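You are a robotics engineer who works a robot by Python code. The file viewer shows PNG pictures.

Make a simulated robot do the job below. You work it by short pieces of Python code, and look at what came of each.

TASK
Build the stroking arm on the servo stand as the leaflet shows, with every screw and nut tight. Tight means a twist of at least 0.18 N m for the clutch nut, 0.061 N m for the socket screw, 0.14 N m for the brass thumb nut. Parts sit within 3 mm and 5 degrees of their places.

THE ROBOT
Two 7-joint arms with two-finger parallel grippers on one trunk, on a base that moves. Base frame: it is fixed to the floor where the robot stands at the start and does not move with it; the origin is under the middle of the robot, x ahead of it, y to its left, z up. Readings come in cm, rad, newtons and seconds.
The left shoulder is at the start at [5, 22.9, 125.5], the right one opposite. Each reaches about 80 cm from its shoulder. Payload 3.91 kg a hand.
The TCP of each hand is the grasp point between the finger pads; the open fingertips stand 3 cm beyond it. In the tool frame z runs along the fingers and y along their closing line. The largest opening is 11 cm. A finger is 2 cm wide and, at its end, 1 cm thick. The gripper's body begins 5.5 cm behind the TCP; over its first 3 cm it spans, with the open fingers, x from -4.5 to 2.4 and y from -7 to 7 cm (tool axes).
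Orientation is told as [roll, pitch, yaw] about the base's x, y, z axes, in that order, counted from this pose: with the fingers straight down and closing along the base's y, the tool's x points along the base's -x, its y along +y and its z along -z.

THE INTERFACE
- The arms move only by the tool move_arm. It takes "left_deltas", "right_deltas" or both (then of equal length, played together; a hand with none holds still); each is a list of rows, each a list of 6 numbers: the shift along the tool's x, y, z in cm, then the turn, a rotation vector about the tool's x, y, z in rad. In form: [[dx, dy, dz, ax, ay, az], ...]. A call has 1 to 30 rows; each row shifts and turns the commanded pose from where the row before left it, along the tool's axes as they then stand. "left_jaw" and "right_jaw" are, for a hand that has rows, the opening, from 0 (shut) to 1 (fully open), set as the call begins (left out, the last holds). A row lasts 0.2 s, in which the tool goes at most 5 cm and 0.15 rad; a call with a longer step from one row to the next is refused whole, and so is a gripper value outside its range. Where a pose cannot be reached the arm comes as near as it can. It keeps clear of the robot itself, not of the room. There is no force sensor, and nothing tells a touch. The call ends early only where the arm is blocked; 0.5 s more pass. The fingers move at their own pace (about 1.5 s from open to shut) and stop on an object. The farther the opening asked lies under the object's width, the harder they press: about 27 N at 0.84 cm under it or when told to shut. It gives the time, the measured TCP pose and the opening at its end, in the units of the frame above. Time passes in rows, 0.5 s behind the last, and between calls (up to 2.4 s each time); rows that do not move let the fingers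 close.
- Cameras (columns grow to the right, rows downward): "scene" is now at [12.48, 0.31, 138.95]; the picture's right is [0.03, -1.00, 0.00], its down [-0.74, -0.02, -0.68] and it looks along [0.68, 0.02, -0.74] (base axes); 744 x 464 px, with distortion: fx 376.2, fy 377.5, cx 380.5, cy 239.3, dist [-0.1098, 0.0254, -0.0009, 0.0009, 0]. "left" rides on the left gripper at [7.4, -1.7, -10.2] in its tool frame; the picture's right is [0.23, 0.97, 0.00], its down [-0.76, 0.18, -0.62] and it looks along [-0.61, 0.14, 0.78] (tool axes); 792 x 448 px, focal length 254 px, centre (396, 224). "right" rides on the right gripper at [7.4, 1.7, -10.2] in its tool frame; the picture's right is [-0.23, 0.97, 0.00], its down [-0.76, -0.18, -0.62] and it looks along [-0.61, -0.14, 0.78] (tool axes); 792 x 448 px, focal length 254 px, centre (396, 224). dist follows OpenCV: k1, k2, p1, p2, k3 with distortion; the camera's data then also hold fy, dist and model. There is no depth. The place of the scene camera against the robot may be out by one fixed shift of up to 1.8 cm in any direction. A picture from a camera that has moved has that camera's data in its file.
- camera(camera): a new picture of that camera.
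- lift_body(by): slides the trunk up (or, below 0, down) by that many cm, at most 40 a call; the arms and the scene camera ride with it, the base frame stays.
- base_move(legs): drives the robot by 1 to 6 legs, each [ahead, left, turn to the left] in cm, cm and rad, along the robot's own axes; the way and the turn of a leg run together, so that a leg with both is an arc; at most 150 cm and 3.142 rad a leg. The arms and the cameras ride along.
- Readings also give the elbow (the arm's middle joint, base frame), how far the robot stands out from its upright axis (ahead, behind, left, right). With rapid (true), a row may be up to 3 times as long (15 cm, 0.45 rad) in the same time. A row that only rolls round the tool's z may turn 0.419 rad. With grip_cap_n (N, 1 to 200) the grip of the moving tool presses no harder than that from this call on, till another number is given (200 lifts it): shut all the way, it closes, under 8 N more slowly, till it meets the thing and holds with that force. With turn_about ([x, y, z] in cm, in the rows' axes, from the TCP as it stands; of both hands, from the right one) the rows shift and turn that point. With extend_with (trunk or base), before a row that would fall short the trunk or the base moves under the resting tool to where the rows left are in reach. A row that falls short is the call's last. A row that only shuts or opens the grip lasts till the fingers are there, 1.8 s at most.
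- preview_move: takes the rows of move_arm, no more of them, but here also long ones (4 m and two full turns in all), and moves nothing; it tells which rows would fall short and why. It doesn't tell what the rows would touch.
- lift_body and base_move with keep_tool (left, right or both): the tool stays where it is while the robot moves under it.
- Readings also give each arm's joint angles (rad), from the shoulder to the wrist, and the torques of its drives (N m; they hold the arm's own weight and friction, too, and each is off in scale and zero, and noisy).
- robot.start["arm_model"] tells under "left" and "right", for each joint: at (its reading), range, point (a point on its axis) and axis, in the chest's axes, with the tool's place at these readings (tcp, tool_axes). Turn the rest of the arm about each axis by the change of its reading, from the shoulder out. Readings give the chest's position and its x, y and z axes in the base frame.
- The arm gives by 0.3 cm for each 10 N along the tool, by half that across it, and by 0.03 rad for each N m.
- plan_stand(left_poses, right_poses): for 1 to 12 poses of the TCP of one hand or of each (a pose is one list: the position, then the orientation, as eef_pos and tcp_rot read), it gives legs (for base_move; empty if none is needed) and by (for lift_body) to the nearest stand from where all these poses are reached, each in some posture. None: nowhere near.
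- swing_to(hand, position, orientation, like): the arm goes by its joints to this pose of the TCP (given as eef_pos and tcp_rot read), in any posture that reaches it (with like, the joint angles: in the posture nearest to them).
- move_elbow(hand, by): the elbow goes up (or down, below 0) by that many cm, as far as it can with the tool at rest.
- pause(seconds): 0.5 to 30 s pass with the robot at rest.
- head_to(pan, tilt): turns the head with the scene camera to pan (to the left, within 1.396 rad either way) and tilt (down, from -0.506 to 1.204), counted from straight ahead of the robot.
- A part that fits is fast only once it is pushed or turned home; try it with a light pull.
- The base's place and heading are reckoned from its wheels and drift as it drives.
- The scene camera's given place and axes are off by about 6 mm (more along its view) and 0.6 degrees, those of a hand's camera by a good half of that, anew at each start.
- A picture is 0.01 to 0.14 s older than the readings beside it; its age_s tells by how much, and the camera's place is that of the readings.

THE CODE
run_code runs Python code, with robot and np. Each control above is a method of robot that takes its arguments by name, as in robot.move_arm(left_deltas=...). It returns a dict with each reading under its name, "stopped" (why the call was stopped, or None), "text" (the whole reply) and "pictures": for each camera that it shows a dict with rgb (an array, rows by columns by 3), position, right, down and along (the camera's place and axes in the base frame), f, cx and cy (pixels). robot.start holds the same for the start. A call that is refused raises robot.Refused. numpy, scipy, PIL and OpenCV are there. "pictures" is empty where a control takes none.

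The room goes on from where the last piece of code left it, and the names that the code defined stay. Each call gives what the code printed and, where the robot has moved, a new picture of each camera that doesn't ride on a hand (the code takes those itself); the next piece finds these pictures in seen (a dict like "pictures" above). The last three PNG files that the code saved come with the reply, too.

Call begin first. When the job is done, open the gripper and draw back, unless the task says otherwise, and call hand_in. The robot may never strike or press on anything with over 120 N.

Request:
begin()

```text
The code runs in /workdir/runs/start0.
t: 0.0
left_eef_pos: [38.13, 16.75, 119.27]
left_tcp_rot: [0.0, -0.001, 0.001]
left_finger_gap: 11.01
left_joint angles: [1.772, 0.799, -1.37, 2.011, -1.292, 1.817, -1.88]
left_joint torques: [11.19, -0.68, 5.88, -1.29, 0.01, 0.02, 0.01]
left_elbow: [27.41, 43.76, 130.63]
right_eef_pos: [33.26, -11.75, 117.97]
right_tcp_rot: [0.002, 0.0, -0.001]
right_finger_gap: 11.02
right_joint angles: [1.482, 0.597, -1.051, 2.155, -1.363, 2.0, -1.559]
right_joint torques: [10.68, 1.04, 7.08, -0.52, 0.01, 0.21, -0.04]
right_elbow: [31.55, -38.65, 124.22]
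trunk travel left (down, up): [-47.5, 2.8]
robot x, y, heading: [-0.17, -0.54, -0.001]
stands out: [42.6, 29.5, 50.1, 45.8]
chest position: [-0.02, -0.07, 125.42]
chest axes: [[1.0, 0.0, 0.0], [0.0, 1.0, 0.0], [0.0, 0.0, 1.0]]
head pan, tilt: [0.031, 0.827]
at 0 s; pictures: scene
```

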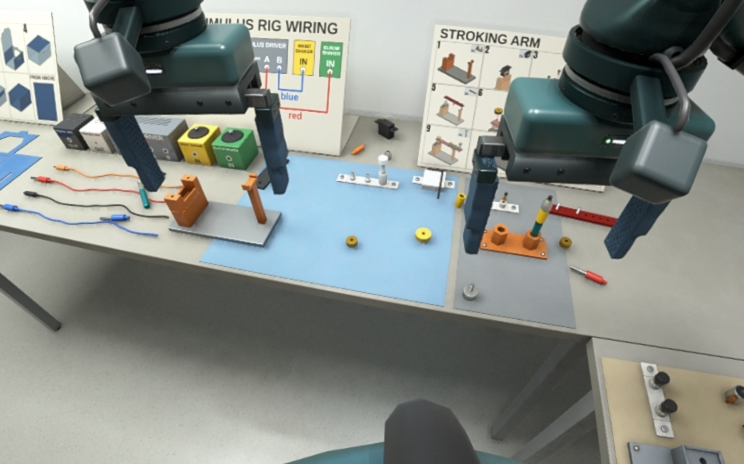

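```python
import json
from PIL import Image
print(robot.start.keys())
for k,v in robot.start.items():
    if k not in('pictures','text'): print(k, v)
for k,v in robot.start['pictures'].items():
    print(k,{a:b for a,b in v.items() if a!='rgb'})
for c in ['left','right']:
    r=robot.camera(camera=c)
    p=r['pictures'][c]
    print({a:b for a,b in p.items() if a!='rgb'})
    Image.fromarray(p['rgb']).save(c+'.png')
print([m for m in dir(robot) if not m.startswith('_')])
```

```text
dict_keys(['stopped', 'text', 't', 'left_eef_pos', 'left_tcp_rot', 'left_finger_gap', 'left_joint angles', 'left_joint torques', 'left_elbow', 'right_eef_pos', 'right_tcp_rot', 'right_finger_gap', 'right_joint angles', 'right_joint torques', 'right_elbow', 'trunk travel left (down, up)', 'robot x, y, heading', 'stands out', 'chest position', 'chest axes', 'head pan, tilt', 'pictures', 'arm_model'])
stopped None
t 0.0
left_eef_pos [38.13, 16.75, 119.27]
left_tcp_rot [0.0, -0.001, 0.001]
left_finger_gap 11.01
left_joint angles [1.772, 0.799, -1.37, 2.011, -1.292, 1.817, -1.88]
left_joint torques [11.19, -0.68, 5.88, -1.29, 0.01, 0.02, 0.01]
left_elbow [27.41, 43.76, 130.63]
right_eef_pos [33.26, -11.75, 117.97]
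right_tcp_rot [0.002, 0.0, -0.001]
right_finger_gap 11.02
right_joint angles [1.482, 0.597, -1.051, 2.155, -1.363, 2.0, -1.559]
right_joint torques [10.68, 1.04, 7.08, -0.52, 0.01, 0.21, -0.04]
right_elbow [31.55, -38.65, 124.22]
trunk travel left (down, up) [-47.5, 2.8]
robot x, y, heading [-0.17, -0.54, -0.001]
stands out [42.6, 29.5, 50.1, 45.8]
chest position [-0.02, -0.07, 125.42]
chest axes [[1.0, 0.0, 0.0], [0.0, 1.0, 0.0], [0.0, 0.0, 1.0]]
head pan, tilt [0.031, 0.827]
arm_model {'left': {'at': [1.77186, 0.79884, -1.37043, 2.01132, -1.29085, 1.81671, -1.87955], 'range': [[-1.15192, 2.96706], [-0.40143, 2.56563], [-2.56563, 2.56563], [0.03491, 2.51327], [-2.86234, 2.86234], [-2.00713, 2.00713], [-3.00197, 3.00197]], 'point': [[5.0, 16.46, 0.0], [5.0, 22.9, 0.0], [11.36, 29.56, 1.3], [27.48, 43.75, 4.99], [32.11, 35.59, 7.87], [38.12, 16.74, 12.84], [38.13, 16.74, 7.34]], 'axis': [[0.0, -1.0, 0.0], [-0.1997, 0.0, 0.9798], [-0.6835, -0.7166, -0.1393], [0.3355, -0.1388, -0.9318], [-0.2949, 0.9239, -0.2439], [0.9526, 0.3044, 0.001], [-0.0011, 0.0, 1.0]], 'slides': [False, False, False, False, False, False, False], 'tcp': [38.14, 16.74, -6.16], 'tool_axes': [[-1.0, -0.0005, -0.0011], [-0.0005, 1.0, 0.0], [0.0011, 0.0, -1.0]]}, 'right': {'at': [1.48109, 0.59743, -1.05051, 2.15478, -1.3638, 1.99945, -1.55788], 'range': [[-1.15192, 2.96706], [-0.40143, 2.56563], [-2.56563, 2.56563], [0.03491, 2.51327], [-2.86234, 2.86234], [-2.00713, 2.00713], [-3.00197, 3.00197]], 'point': [[5.0, -16.46, 0.0], [5.0, -22.9, 0.0], [12.66, -28.13, -0.69], [31.59, -38.9, -1.39], [33.44, -30.33, 2.99], [33.21, -11.79, 11.5], [33.21, -11.78, 6.0]], 'axis': [[0.0, -1.0, 0.0], [-0.0895, 0.0, -0.996], [0.8234, -0.5626, -0.074], [-0.2008, -0.4109, 0.8893], [-0.0112, 0.9087, 0.4174], [-0.9999, -0.0122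, -0.0003], [0.0003, 0.0019, -1.0]], 'slides': [False, False, False, False, False, False, False], 'tcp': [33.22, -11.76, -7.5], 'tool_axes': [[-1.0, 0.0006, -0.0003], [0.0006, 1.0, 0.0019], [0.0003, 0.0019, -1.0]]}}
scene {'position': array([ 12.48,   0.31, 138.95]), 'right': array([ 0.0323, -0.9995,  0.    ]), 'down': array([-0.7353, -0.0237, -0.6773]), 'along': array([ 0.677 ,  0.0219, -0.7357]), 'f': 376.2, 'cx': 380.5, 'cy': 239.3, 'fy': 377.5, 'dist': array([-0.1098,  0.0254, -0.0009,  0.0009,  0.    ]), 'model': 'radial', 'age_s': 0.098}
right {'position': array([ 25.89, -10.02, 128.16]), 'right': array([0.2271, 0.9739, 0.002 ]), 'down': array([ 0.7619, -0.1791,  0.6224]), 'along': array([ 0.6065, -0.1398, -0.7827]), 'f': 254.4, 'cx': 396.0, 'cy': 224.0, 'age_s': 0.09}
left {'position': array([ 30.75,  14.96, 129.6 ]), 'right': array([-2.274e-01,  9.738e-01, -3.000e-04]), 'down': array([0.7612, 0.1779, 0.6235]), 'along': array([ 0.6073,  0.1416, -0.7818]), 'f': 254.4, 'cx': 396.0, 'cy': 224.0, 'age_s': 0.098}
{'position': array([ 30.75,  14.96, 129.6 ]), 'right': array([-2.274e-01,  9.738e-01, -3.000e-04]), 'down': array([0.7612, 0.1779, 0.6235]), 'along': array([ 0.6073,  0.1416, -0.7818]), 'f': 254.4, 'cx': 396.0, 'cy': 224.0, 'age_s': 0.098}
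{'position': array([ 25.89, -10.02, 128.16]), 'right': array([0.2271, 0.9739, 0.002 ]), 'down': array([ 0.7619, -0.1791,  0.6224]), 'along': array([ 0.6065, -0.1398, -0.7827]), 'f': 254.4, 'cx': 396.0, 'cy': 224.0, 'age_s': 0.09}
['Refused', 'start']
at 0 s; pictures: left.png, right.png
```

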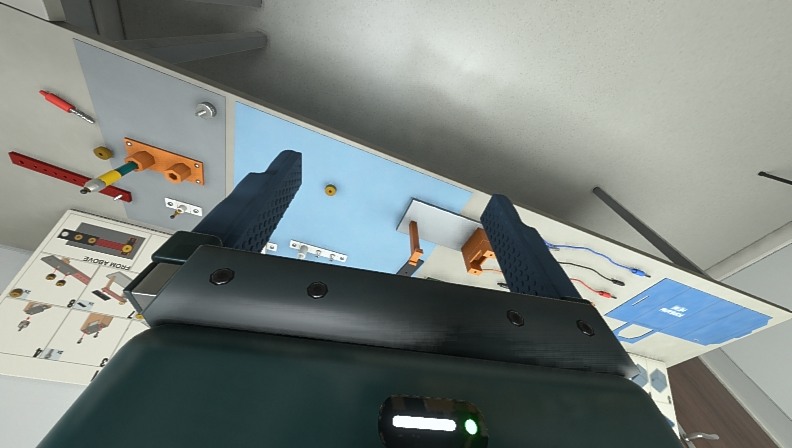

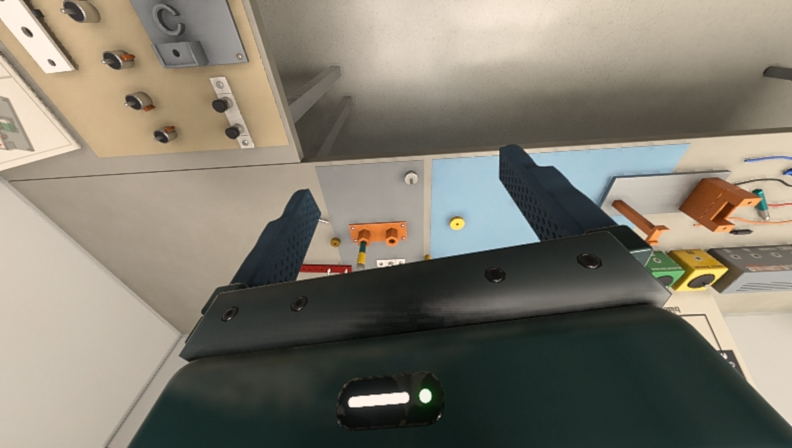

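```python
import cv2
from scipy.spatial.transform import Rotation as Rot
from PIL import Image, ImageDraw
np.set_printoptions(precision=3, suppress=True, linewidth=160)
R0=np.diag([-1.,1,-1])
S={'last':robot.start}
def rpy2R(rpy): return Rot.from_euler('xyz',rpy).as_matrix()@R0
def R2rpy(R): return Rot.from_matrix(R@R0.T).as_euler('xyz')
def upd(r):
    if 'left_eef_pos' in r: S['last']=r
    return r
def pose(h):
    r=S['last']; return np.array(r[h+'_eef_pos'],float), rpy2R(r[h+'_tcp_rot'])
def cam(c):
    r=robot.camera(camera=c); upd(r); return r['pictures'][c]
def Kd(p):
    K=np.array([[p['f'],0,p['cx']],[0,p.get('fy',p['f']),p['cy']],[0,0,1.]])
    d=np.array(p.get('dist',np.zeros(5)),float)
    return K,d
def Rc(p):
    M=np.array([p['right'],p['down'],p['along']],float).T
    u,s,vt=np.linalg.svd(M); return u@vt
def ray(p,uv):
    K,d=Kd(p)
    n=cv2.undistortPointsIter(np.array([[uv]],float),K,d,None,None,(3,50,1e-9))[0,0] if hasattr(cv2,'undistortPointsIter') else cv2.undistortPoints(np.array([[uv]],float),K,d)[0,0]
    v=Rc(p)@np.array([n[0],n[1],1.]); return np.array(p['position'],float), v/np.linalg.norm(v)
def proj(p,X):
    K,d=Kd(p); X=np.atleast_2d(np.array(X,float))
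    Xc=(X-p['position'])@Rc(p)
    uv,_=cv2.projectPoints(Xc,np.zeros(3),np.zeros(3),K,d); return uv[:,0].squeeze()
def onz(p,uv,z):
    o,v=ray(p,uv); return o+v*(z-o[2])/v[2]
def tri(obs):
    A=np.zeros((3,3));b=np.zeros(3);rs=[]
    for p,uv in obs:
        o,v=ray(p,uv);M=np.eye(3)-np.outer(v,v);A+=M;b+=M@o;rs.append((o,M))
    X=np.linalg.solve(A,b); return X,[round(float(np.linalg.norm(M@(X-o))),3) for o,M in rs]
def save(p,name,box=None,s=1,rot=False,grid=0):
    im=Image.fromarray(p['rgb'] if isinstance(p,dict) else p)
    if box is None: box=(0,0,im.width,im.height)
    box=[int(round(b)) for b in box]
    im=im.crop(box); im=im.resize((int(im.width*s),int(im.height*s)),Image.BICUBIC)
    if rot: im=im.rotate(180)
    if grid and not rot:
        d=ImageDraw.Draw(im)
        for u in range((box[0]//grid+1)*grid,box[2],grid):
            x=(u-box[0]+.5)*s; d.line([(x,0),(x,8)],fill=(255,0,255)); d.text((x+2,8),str(u),fill=(255,0,255))
            for v in range((box[1]//grid+1)*grid,box[3],grid):
                y=(v-box[1]+.5)*s; d.line([(x-2,y),(x+2,y)],fill=(255,0,255)); d.line([(x,y-2),(x,y+2)],fill=(255,0,255))
        for v in range((box[1]//grid+1)*grid,box[3],grid):
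            y=(v-box[1]+.5)*s; d.line([(0,y),(8,y)],fill=(255,0,255)); d.text((10,y-5),str(v),fill=(255,0,255))
    im.save(name+'.png'); return im
ps=robot.start['pictures']['scene']; pl=cam('left'); pr=cam('right')
print(tri([(ps,(423,235)),(pr,(457,224))]))
print(tri([(ps,(351,242)),(pl,(331,190))]))
print(tri([(ps,(470,293)),(pl,(206,110)),(pr,(411,178))]))
print(tri([(ps,(565,243)),(pl,(103,153)),(pr,(335,242))]))
save(ps,'s',(372,0,744,232),3)
save(ps,'s2',(150,120,620,330),3)
```

```text
(array([56.774, -5.605, 91.89 ]), [0.188, 0.188])
(array([60.145,  7.864, 85.431]), [0.63, 0.63])
(array([ 48.754, -12.818,  86.131]), [0.905, 0.438, 0.486])
(array([ 61.356, -33.201,  85.331]), [1.025, 0.311, 0.725])
at 0 s; pictures: s.png, s2.png
```

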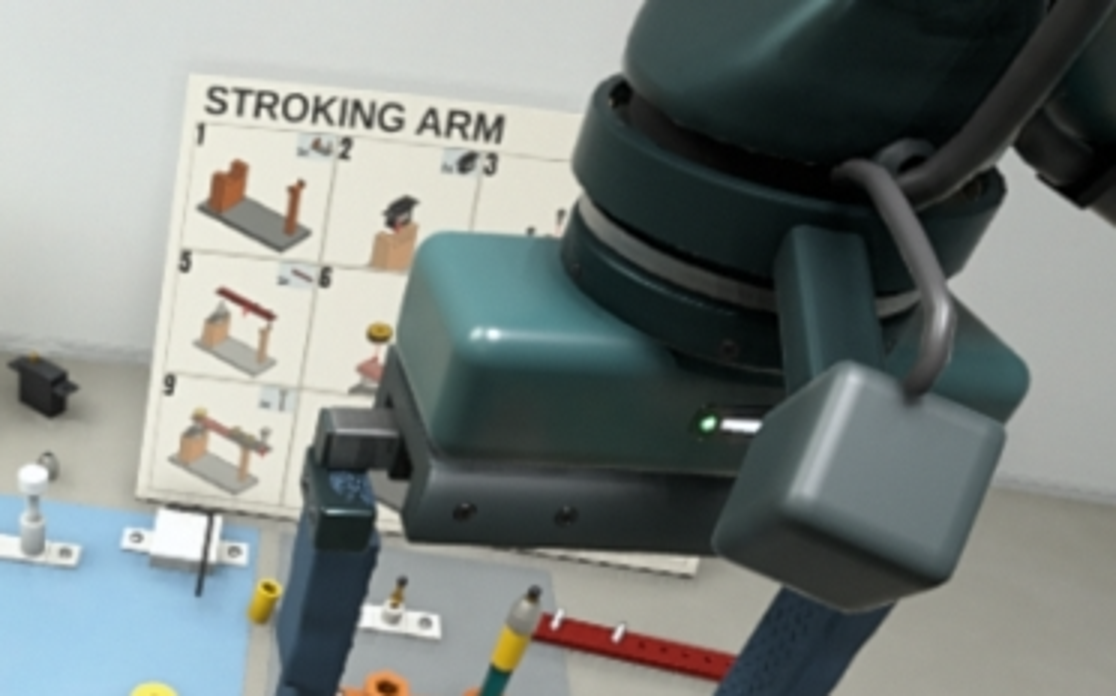

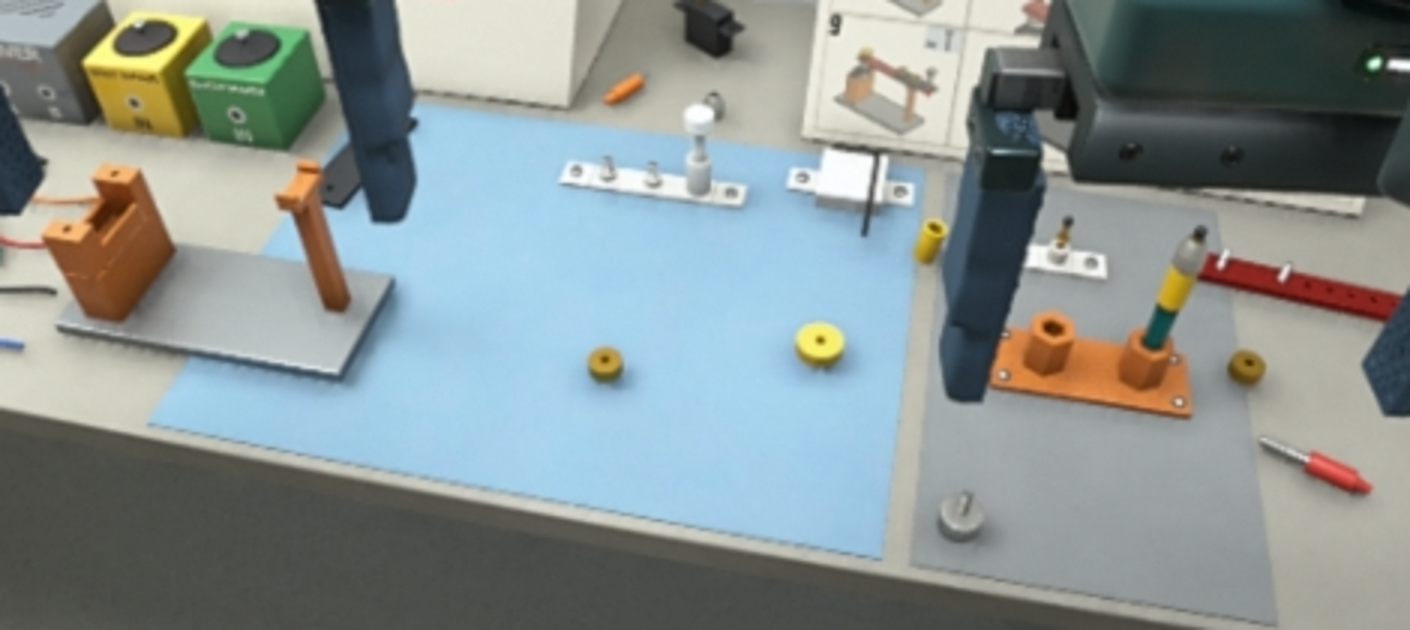

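```python
CMD={}
def rows_between(p0,Ra,p1,Rb,step=3.0,astep=0.12,n=None):
    rv=Rot.from_matrix(Ra.T@Rb).as_rotvec()
    if n is None: n=int(max(1,np.ceil(np.linalg.norm(p1-p0)/step),np.ceil(np.linalg.norm(rv)/astep)))
    rows=[];R=Ra.copy();dR=Rot.from_rotvec(rv/n).as_matrix()
    for i in range(n):
        rows.append(list(R.T@((p1-p0)/n))+list(rv/n)); R=R@dR
    return [[float(x) for x in r] for r in rows]
def mv(h,rows,jaw=None,**kw):
    r=None
    for i in range(0,len(rows),30):
        a={h+'_deltas':rows[i:i+30]}
        if jaw is not None and i==0: a[h+'_jaw']=float(jaw)
        r=upd(robot.move_arm(**a,**kw))
        if r['stopped']: print('STOPPED',r['stopped']); break
    return r
def st(h):
    r=S['last']; print(h,'t',r['t'],'pos',r[h+'_eef_pos'],'rpy',r[h+'_tcp_rot'],'gap',r[h+'_finger_gap'],'q',r[h+'_joint angles'])
def goto(h,p=None,R=None,jaw=None,step=3.0,astep=0.12,quiet=False,**kw):
    p0,Ra=pose(h)
    p=p0 if p is None else np.array(p,float)
    if R is None: R=Ra
    R=np.array(R,float)
    if R.shape==(3,): R=rpy2R(R)
    r=mv(h,rows_between(p0,Ra,p,R,step,astep),jaw,**kw)
    if not quiet: st(h)
    return r
r=goto('right',[33,-35,120],[0,0,0])
print(r['text']); print(r['pictures'].keys())
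r=goto('left',[35,40,120],[0,0,0])
```

```text
right t 2.2 pos [32.8, -35.08, 120.17] rpy [0.002, 0.0, -0.001] gap 11.02 q [1.655, 1.403, -1.182, 2.122, -1.295, 1.958, -2.365]
t: 2.2
left_eef_pos: [38.14, 16.78, 119.27]
left_tcp_rot: [0.0, -0.001, 0.001]
left_finger_gap: 11.01
left_joint angles: [1.768, 0.801, -1.377, 2.016, -1.297, 1.808, -1.88]
left_joint torques: [11.02, -1.22, 5.94, -1.37, 0.0, -0.02, 0.03]
left_elbow: [27.52, 43.67, 130.87]
right_eef_pos: [32.8, -35.08, 120.17]
right_tcp_rot: [0.002, 0.0, -0.001]
right_finger_gap: 11.02
right_joint angles: [1.655, 1.403, -1.182, 2.122, -1.295, 1.958, -2.365]
right_joint torques: [6.51, 0.23, 7.01, -0.7, -0.11, 0.31, 0.05]
right_elbow: [11.99, -53.37, 127.21]
right joints allow a turn about the tool's z of: [5.236, -0.524]
trunk travel left (down, up): [-47.5, 2.8]
robot x, y, heading: [-0.17, -0.54, -0.001]
stands out: [42.6, 29.5, 50.2, 59.6]
chest position: [0.03, -0.04, 125.87]
chest axes: [[1.0, 0.0, -0.0001], [0.0, 1.0, -0.0001], [0.0001, 0.0001, 1.0]]
head pan, tilt: [0.033, 0.827]
dict_keys([])
left t 4.3 pos [35.0, 39.93, 120.08] rpy [-0.002, -0.001, 0.001] gap 11.01 q [1.696, 1.438, -1.258, 1.97, -1.372, 1.963, -2.566]
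at 4 s; pictures: scene
```

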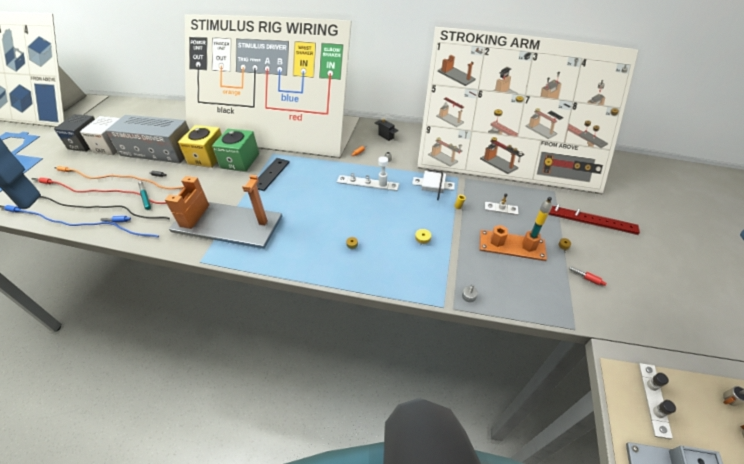

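```python
ps=seen['scene']; P0=ps
save(ps,'s',(410,15,650,200),5)
save(ps,'s2',(330,100,660,330),4,grid=20)
save(ps,'s3',(120,130,320,280),5,grid=20)
for n,uv in dict(edgeL=(0,222),edgeM=(300,284),edgeR=(590,336),mat1=(200,262),mat2=(443,305),mat3=(455,176),mat4=(289,155),leafL=(418,165),leafR=(604,191),standA=(169,229),standB=(263,246),standC=(282,212),servo=(386,135),side=(590,338),side2=(601,464)).items(): print(n,onz(ps,uv,84.5))
```

```text
edgeL [65.34  89.919 84.5  ]
edgeM [51.56  16.047 84.5  ]
edgeR [ 42.323 -33.4    84.5  ]
mat1 [55.85  36.475 84.5  ]
mat2 [47.984 -9.271 84.5  ]
mat3 [ 83.692 -14.979  84.5  ]
mat4 [91.025 26.018 84.5  ]
leafL [87.663 -6.386 84.5  ]
leafR [ 79.892 -49.936  84.5  ]
standA [64.373 46.597 84.5  ]
standB [60.363 25.021 84.5  ]
standC [70.13 23.27 84.5 ]
servo [100.838   1.691  84.5  ]
side [ 41.954 -33.279  84.5  ]
side2 [ 23.008 -28.902  84.5  ]
at 4 s; pictures: s.png, s2.png, s3.png
```

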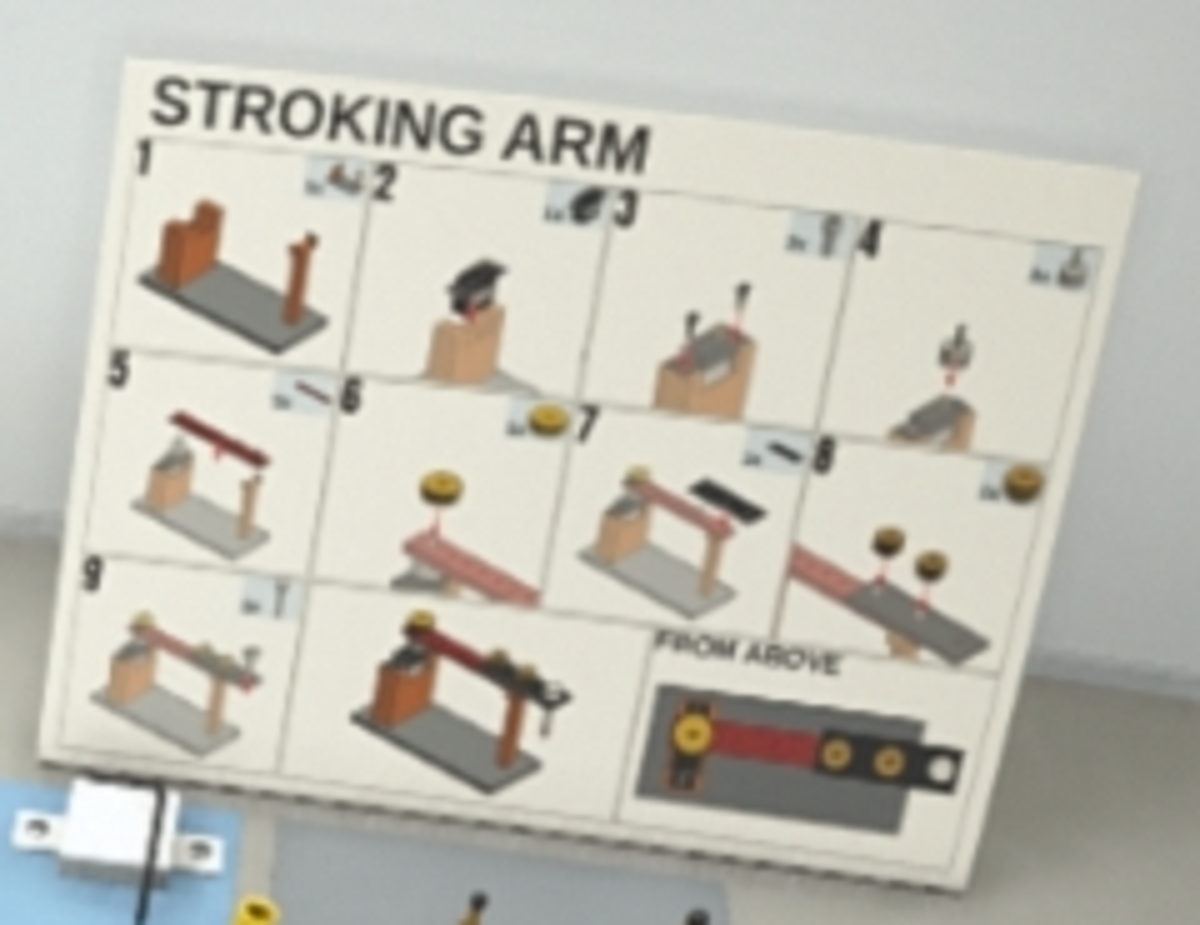

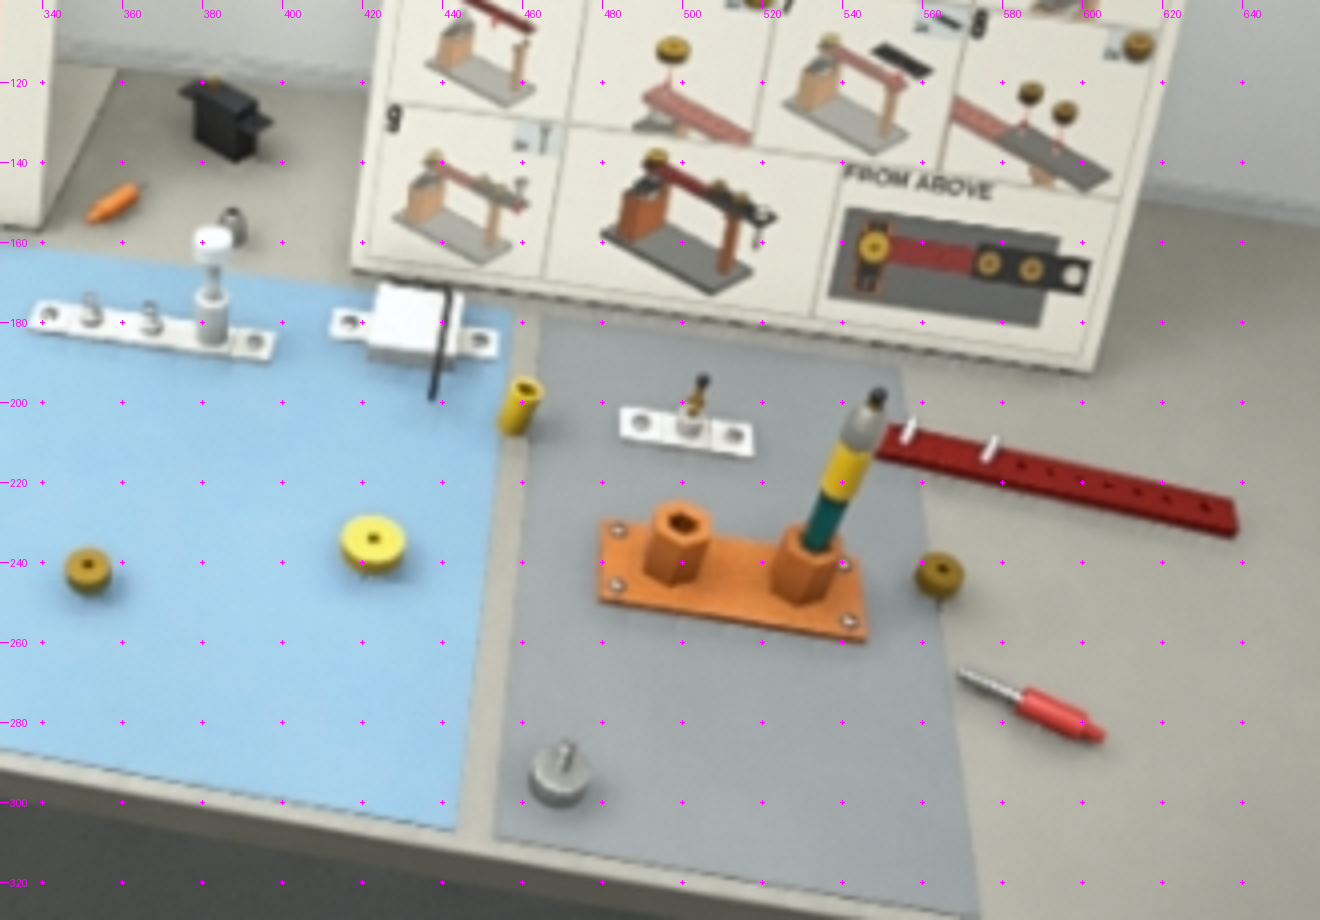

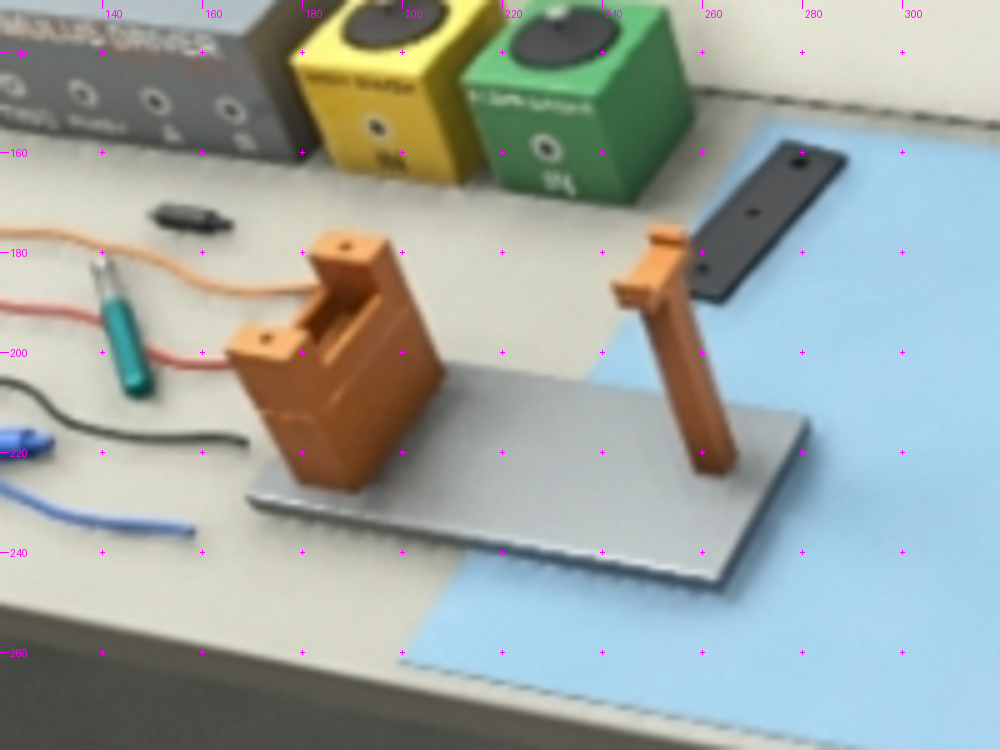

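```python
def prev(h,p,R):
    p0,Ra=pose(h); R=np.array(R,float)
    if R.shape==(3,): R=rpy2R(R)
    r=robot.preview_move(**{h+'_deltas':rows_between(p0,Ra,np.array(p,float),R,6,0.2)})
    print(r['text'])
prev('right',[70,-25,116],[0,-0.8,-0.18])
goto('right',[50,-25,120],[0,-0.5,-0.18])
goto('right',[70,-25,116],[0,-0.8,-0.18])
p=cam('right'); save(p,'a',s=2,rot=True)
```

```text
every row is in reach
right t 6.1 pos [50.27, -24.97, 119.8] rpy [-0.003, -0.499, -0.179] gap 11.02 q [1.655, 0.939, -1.312, 1.936, -1.869, 1.656, -2.023]
right t 7.9 pos [69.96, -25.0, 116.16] rpy [-0.002, -0.798, -0.18] gap 11.02 q [1.543, 0.604, -1.412, 1.257, -2.248, 1.171, -2.225]
at 8 s; pictures: scene, a.png
```

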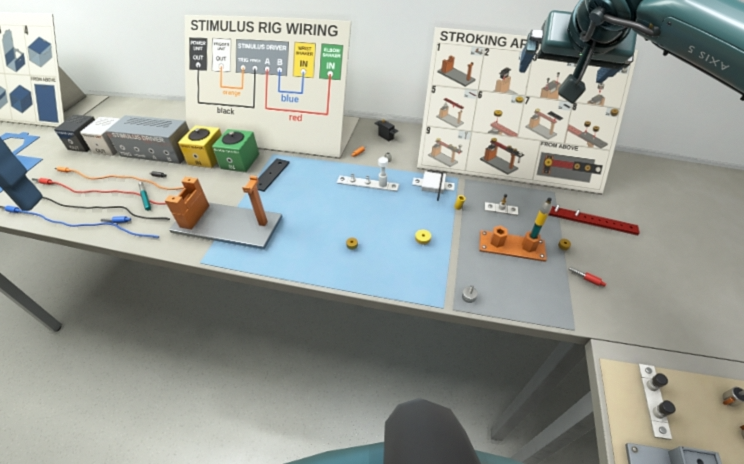

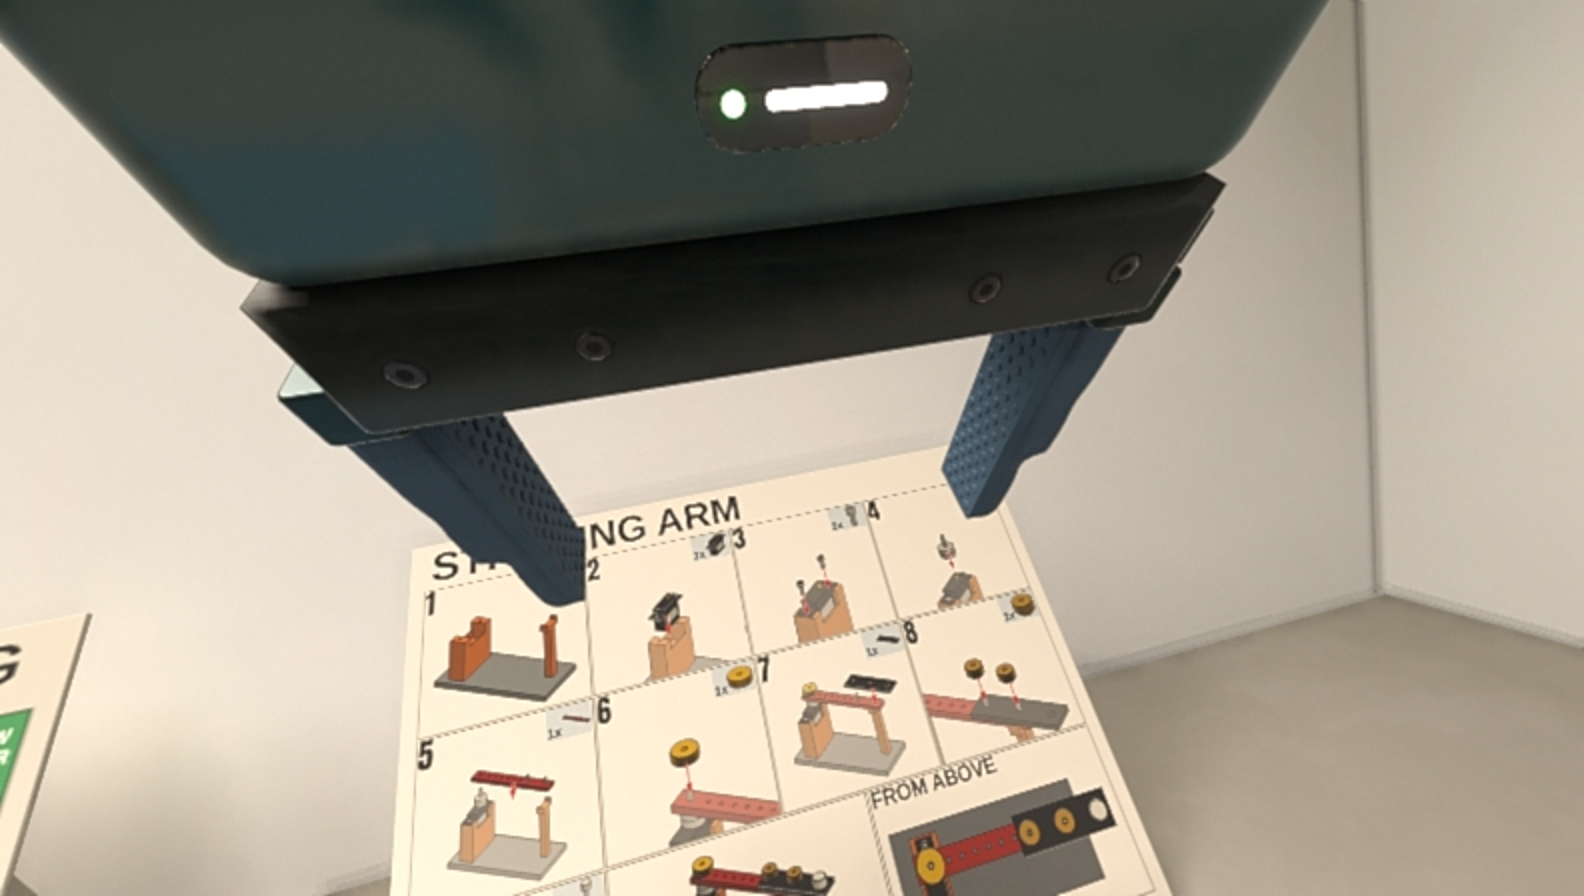

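```python
def unrot(u,v,s=2): return (791.5-u/s,447.5-v/s)
TL,e=tri([(P0,(435,26.5)),(p,unrot(412,548))]);print(TL,e)
A,e=tri([(P0,(410+654/5,15+629/5)),(p,unrot(868,792))]);print(A,e)
B,e=tri([(P0,(410+440/5,15+487/5)),(p,unrot(684,750))]);print(B,e)
C,e=tri([(P0,(410+940/5,15+768/5)),(p,unrot(1097,808))]);print(C,e)
D,e=tri([(P0,(410+1022/5,15+483/5)),(p,unrot(1022,604))]);print(D,e)
pts=np.array([TL,A,B,C,D]);c=pts.mean(0);print(c,np.linalg.svd(pts-c)[2][2])
```

```text
[ 96.229  -8.01  112.651] [1.013, 1.013]
[ 77.924 -29.231  98.72 ] [0.549, 0.549]
[ 81.82  -21.133 101.928] [0.241, 0.241]
[ 79.178 -44.317  90.874] [1.046, 1.046]
[ 91.612 -50.792  97.552] [1.024, 1.024]
[ 85.352 -30.697 100.345] [-0.425 -0.286  0.859]
at 8 s; pictures: none, as the robot has not moved
```

```python
from scipy.optimize import least_squares
BL=onz(P0,(418,166),84.5);BR=onz(P0,(603.5,192),84.5)
ex=(BR-BL)/np.linalg.norm(BR-BL); fw=np.cross([0,0,1],ex)
def f(x):
    up=fw*np.sin(x[1])+np.array([0,0,np.cos(x[1])])
    return np.r_[proj(P0,BL+up*x[0])-(435,26.5),proj(P0,BR+up*x[0])-(638,49)]
s=least_squares(f,[30,.3]);print(s.x,s.fun,fw,np.linalg.norm(BR-BL))
LUP=fw*np.sin(s.x[1])+np.array([0,0,np.cos(s.x[1])]);LH=s.x[0];LW=np.linalg.norm(BR-BL)
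print(BL+LUP*LH,BR+LUP*LH, proj(p,BL+LUP*LH),unrot(412,548))
def rectify(p,u0,u1,v0,v1,res=40):
    U,V=np.meshgrid(np.arange(u0,u1,1/res),np.arange(v1,v0,-1/res))
    X=BL+U[...,None]*ex+V[...,None]*LUP
    uv=proj(p,X.reshape(-1,3)).reshape(U.shape+(2,)).astype(np.float32)
    return cv2.remap(p['rgb'],uv[...,0],uv[...,1],cv2.INTER_CUBIC)
save(rectify(p,-2,46,0,34,30),'a')
```

```text
[31.405  0.529] [0.857 0.128 0.144 0.013] [ 0.984 -0.176  0.   ] 43.98138138091
[102.867  -9.161 111.608] [ 95.128 -52.457 111.608] [557.741 186.015] (585.5, 173.5)
at 8 s; pictures: a.png
```

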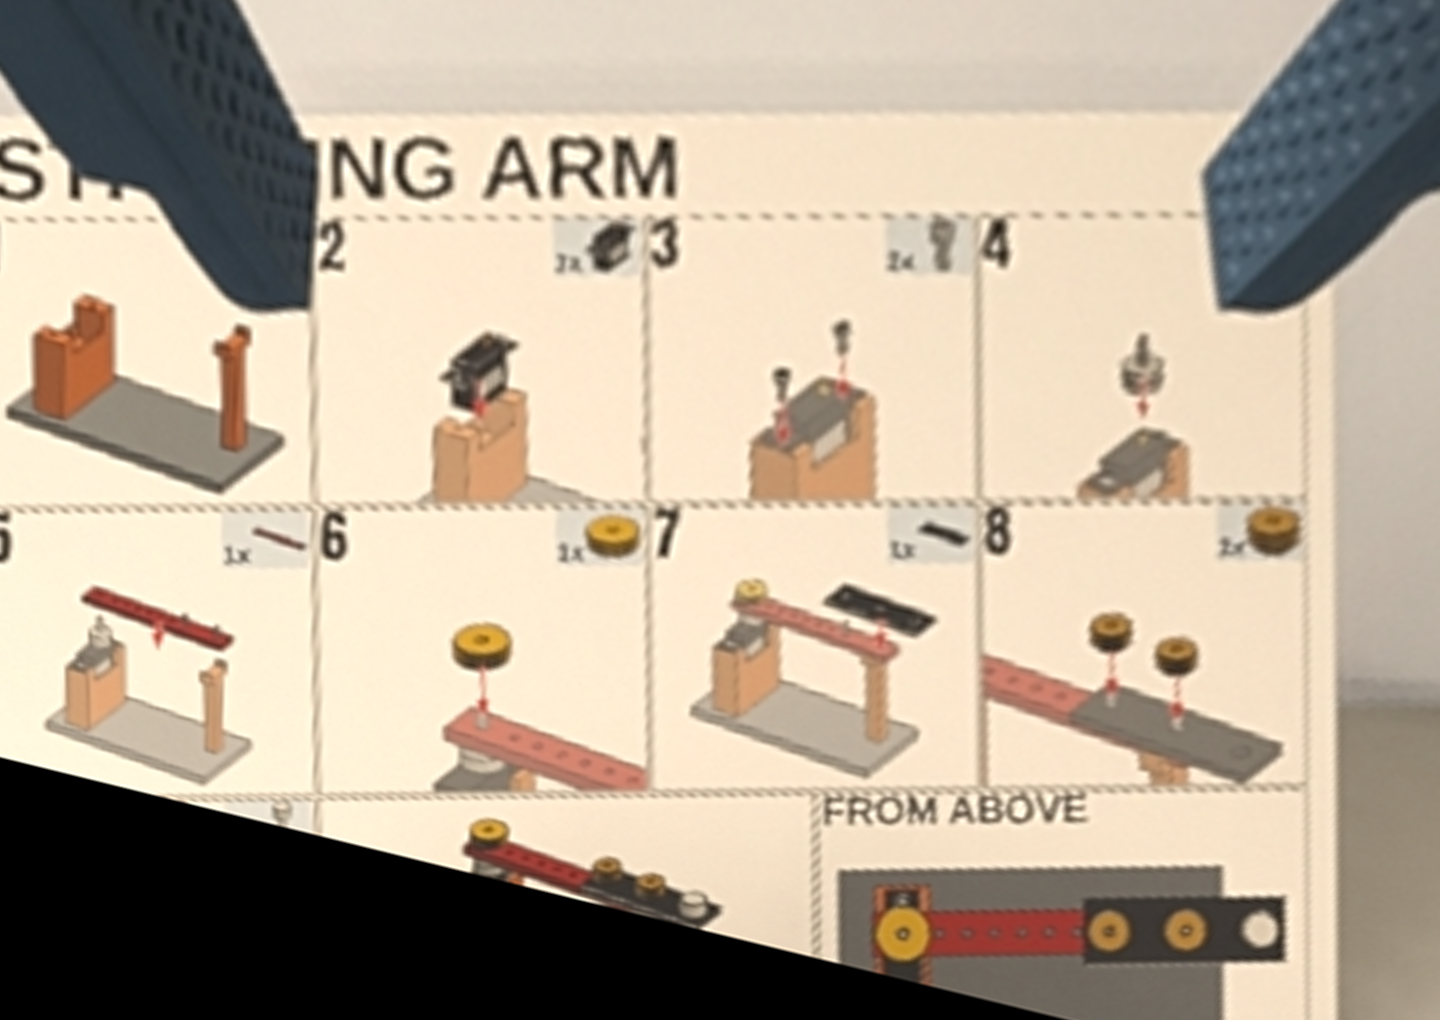

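```python
prev('right',[80,-23,109],[0,-0.8,-0.18])
goto('right',[80,-23,110],[0,-0.8,-0.18])
p1=cam('right'); save(p1,'a',(150,0,700,260),s=2.8,rot=True)
goto('right',[78,-35,110],[0,-0.8,-0.18])
p2=cam('right'); save(p2,'b',(150,0,700,260),s=2.8,rot=True)
```

```text
right hand would fall short: row 3 (row 3: the arm is stretched; short by 0.6 cm and 0.0 rad; no clear posture reaches the last pose from here; it does with the base 10.0 cm ahead and 0.0 to the left; with extend_with the robot looks for a place from which the rows are in reach)
right t 9.3 pos [79.48, -23.01, 110.11] rpy [0.004, -0.802, -0.18] gap 11.02 q [1.513, 0.021, -1.342, 0.122, -2.086, 0.777, -2.742]
right t 10.8 pos [77.9, -34.9, 110.04] rpy [0.006, -0.802, -0.18] gap 11.02 q [1.484, 0.374, -1.335, 0.445, -2.023, 0.81, -2.812]
at 11 s; pictures: scene, a.png, b.png
```

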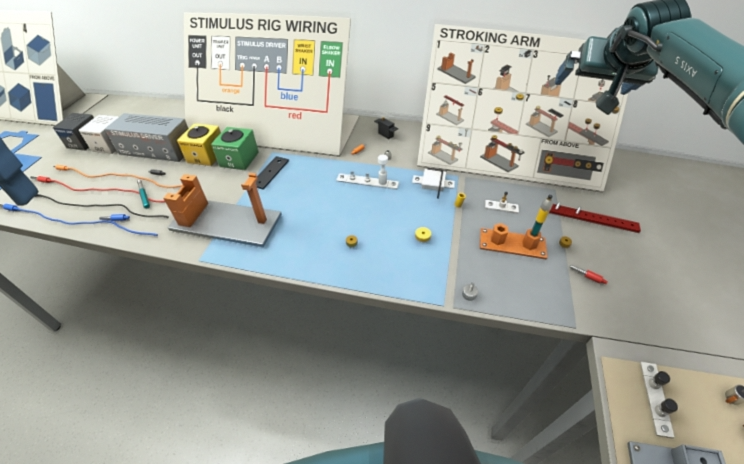

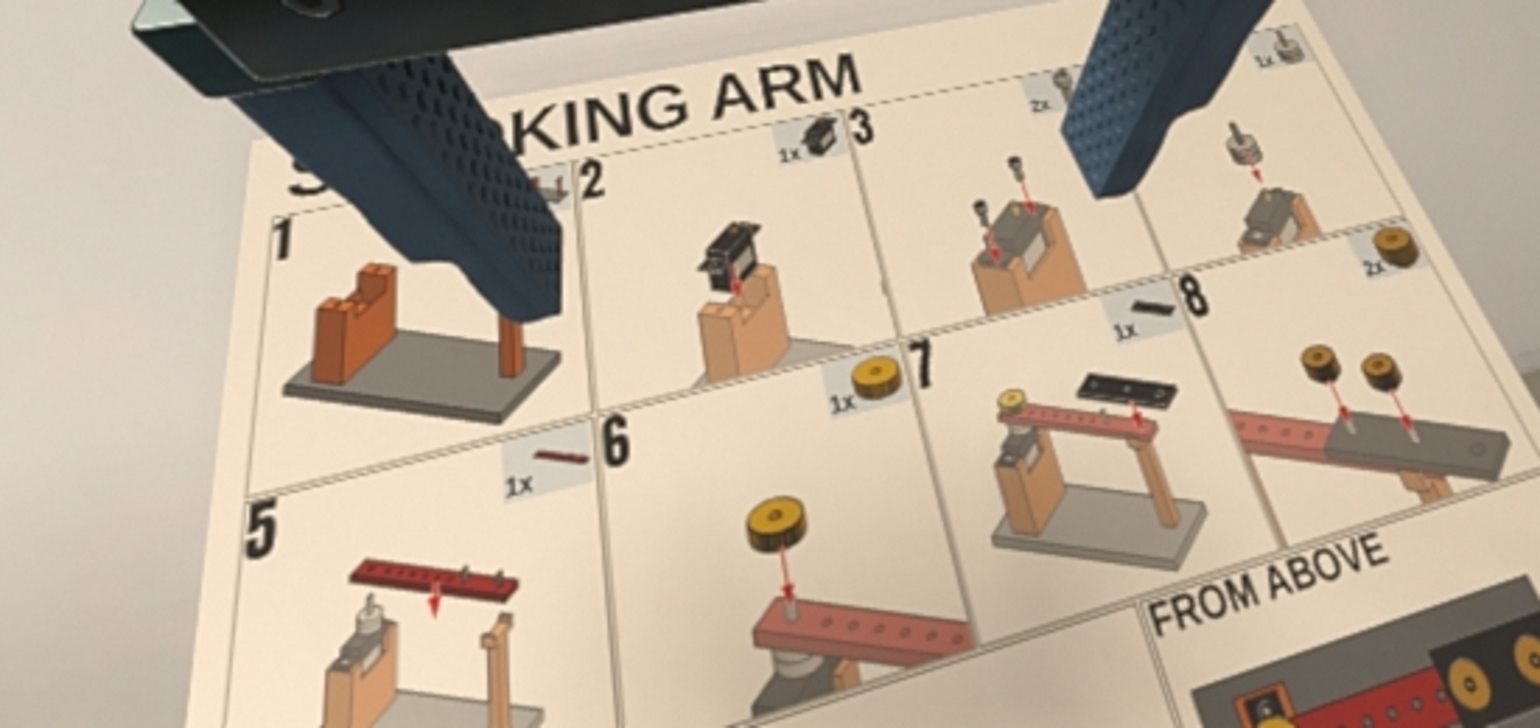

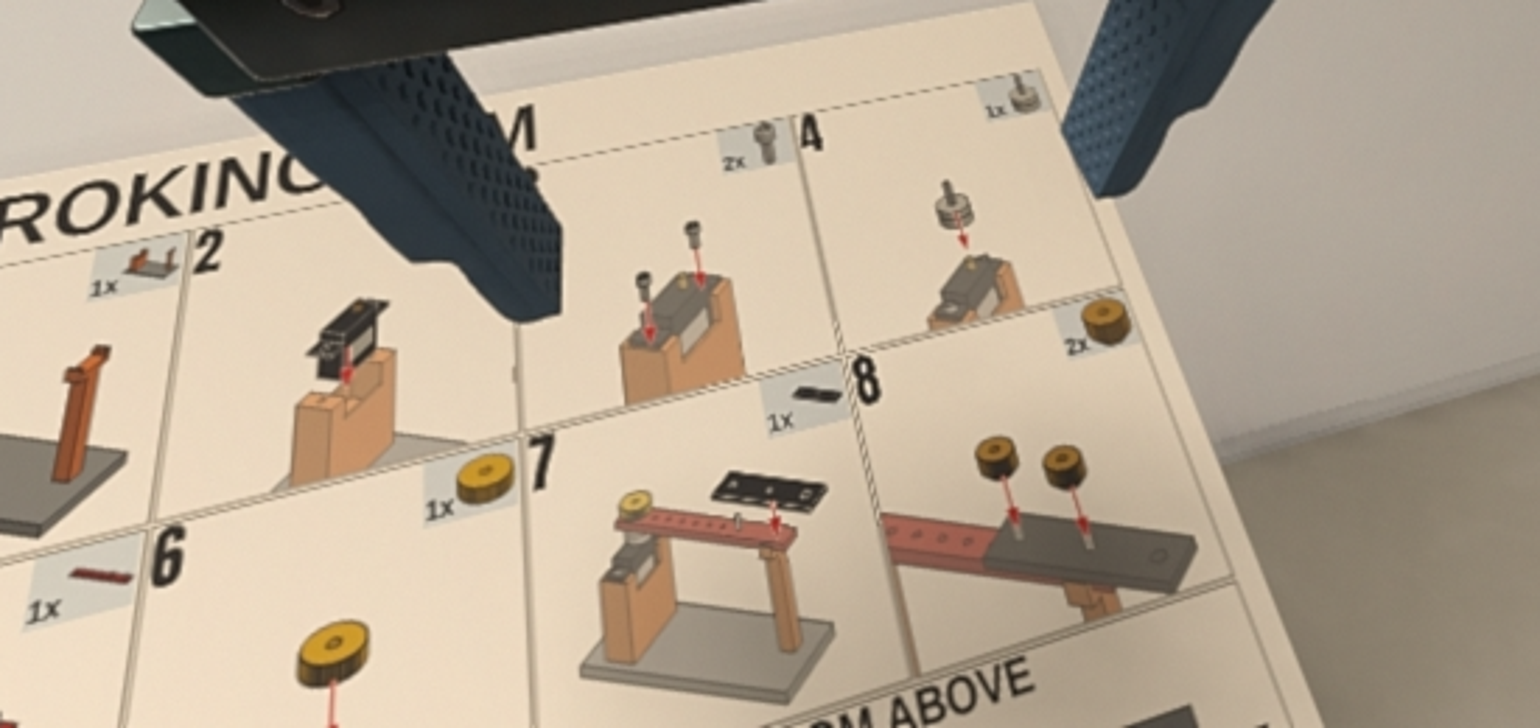

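```python
goto('right',[74,-35,106],[0,-0.4,-0.18])
p3=cam('right'); save(p3,'a',(150,0,700,260),s=2.8,rot=True)
goto('right',[75,-18,106],[0,-0.4,-0.18])
p4=cam('right'); save(p4,'b',(150,0,700,260),s=2.8,rot=True)
```

```text
right t 11.7 pos [76.36, -34.94, 108.54] rpy [-0.002, -0.632, -0.177] gap 11.02 q [1.513, 0.248, -1.288, 0.175, -1.918, 0.934, -3.019]
right t 12.8 pos [75.66, -29.3, 107.44] rpy [-0.008, -0.556, -0.175] gap 11.02 q [1.506, 0.199, -1.33, 0.26, -1.957, 1.028, -2.869]
at 13 s; pictures: scene, a.png, b.png
```

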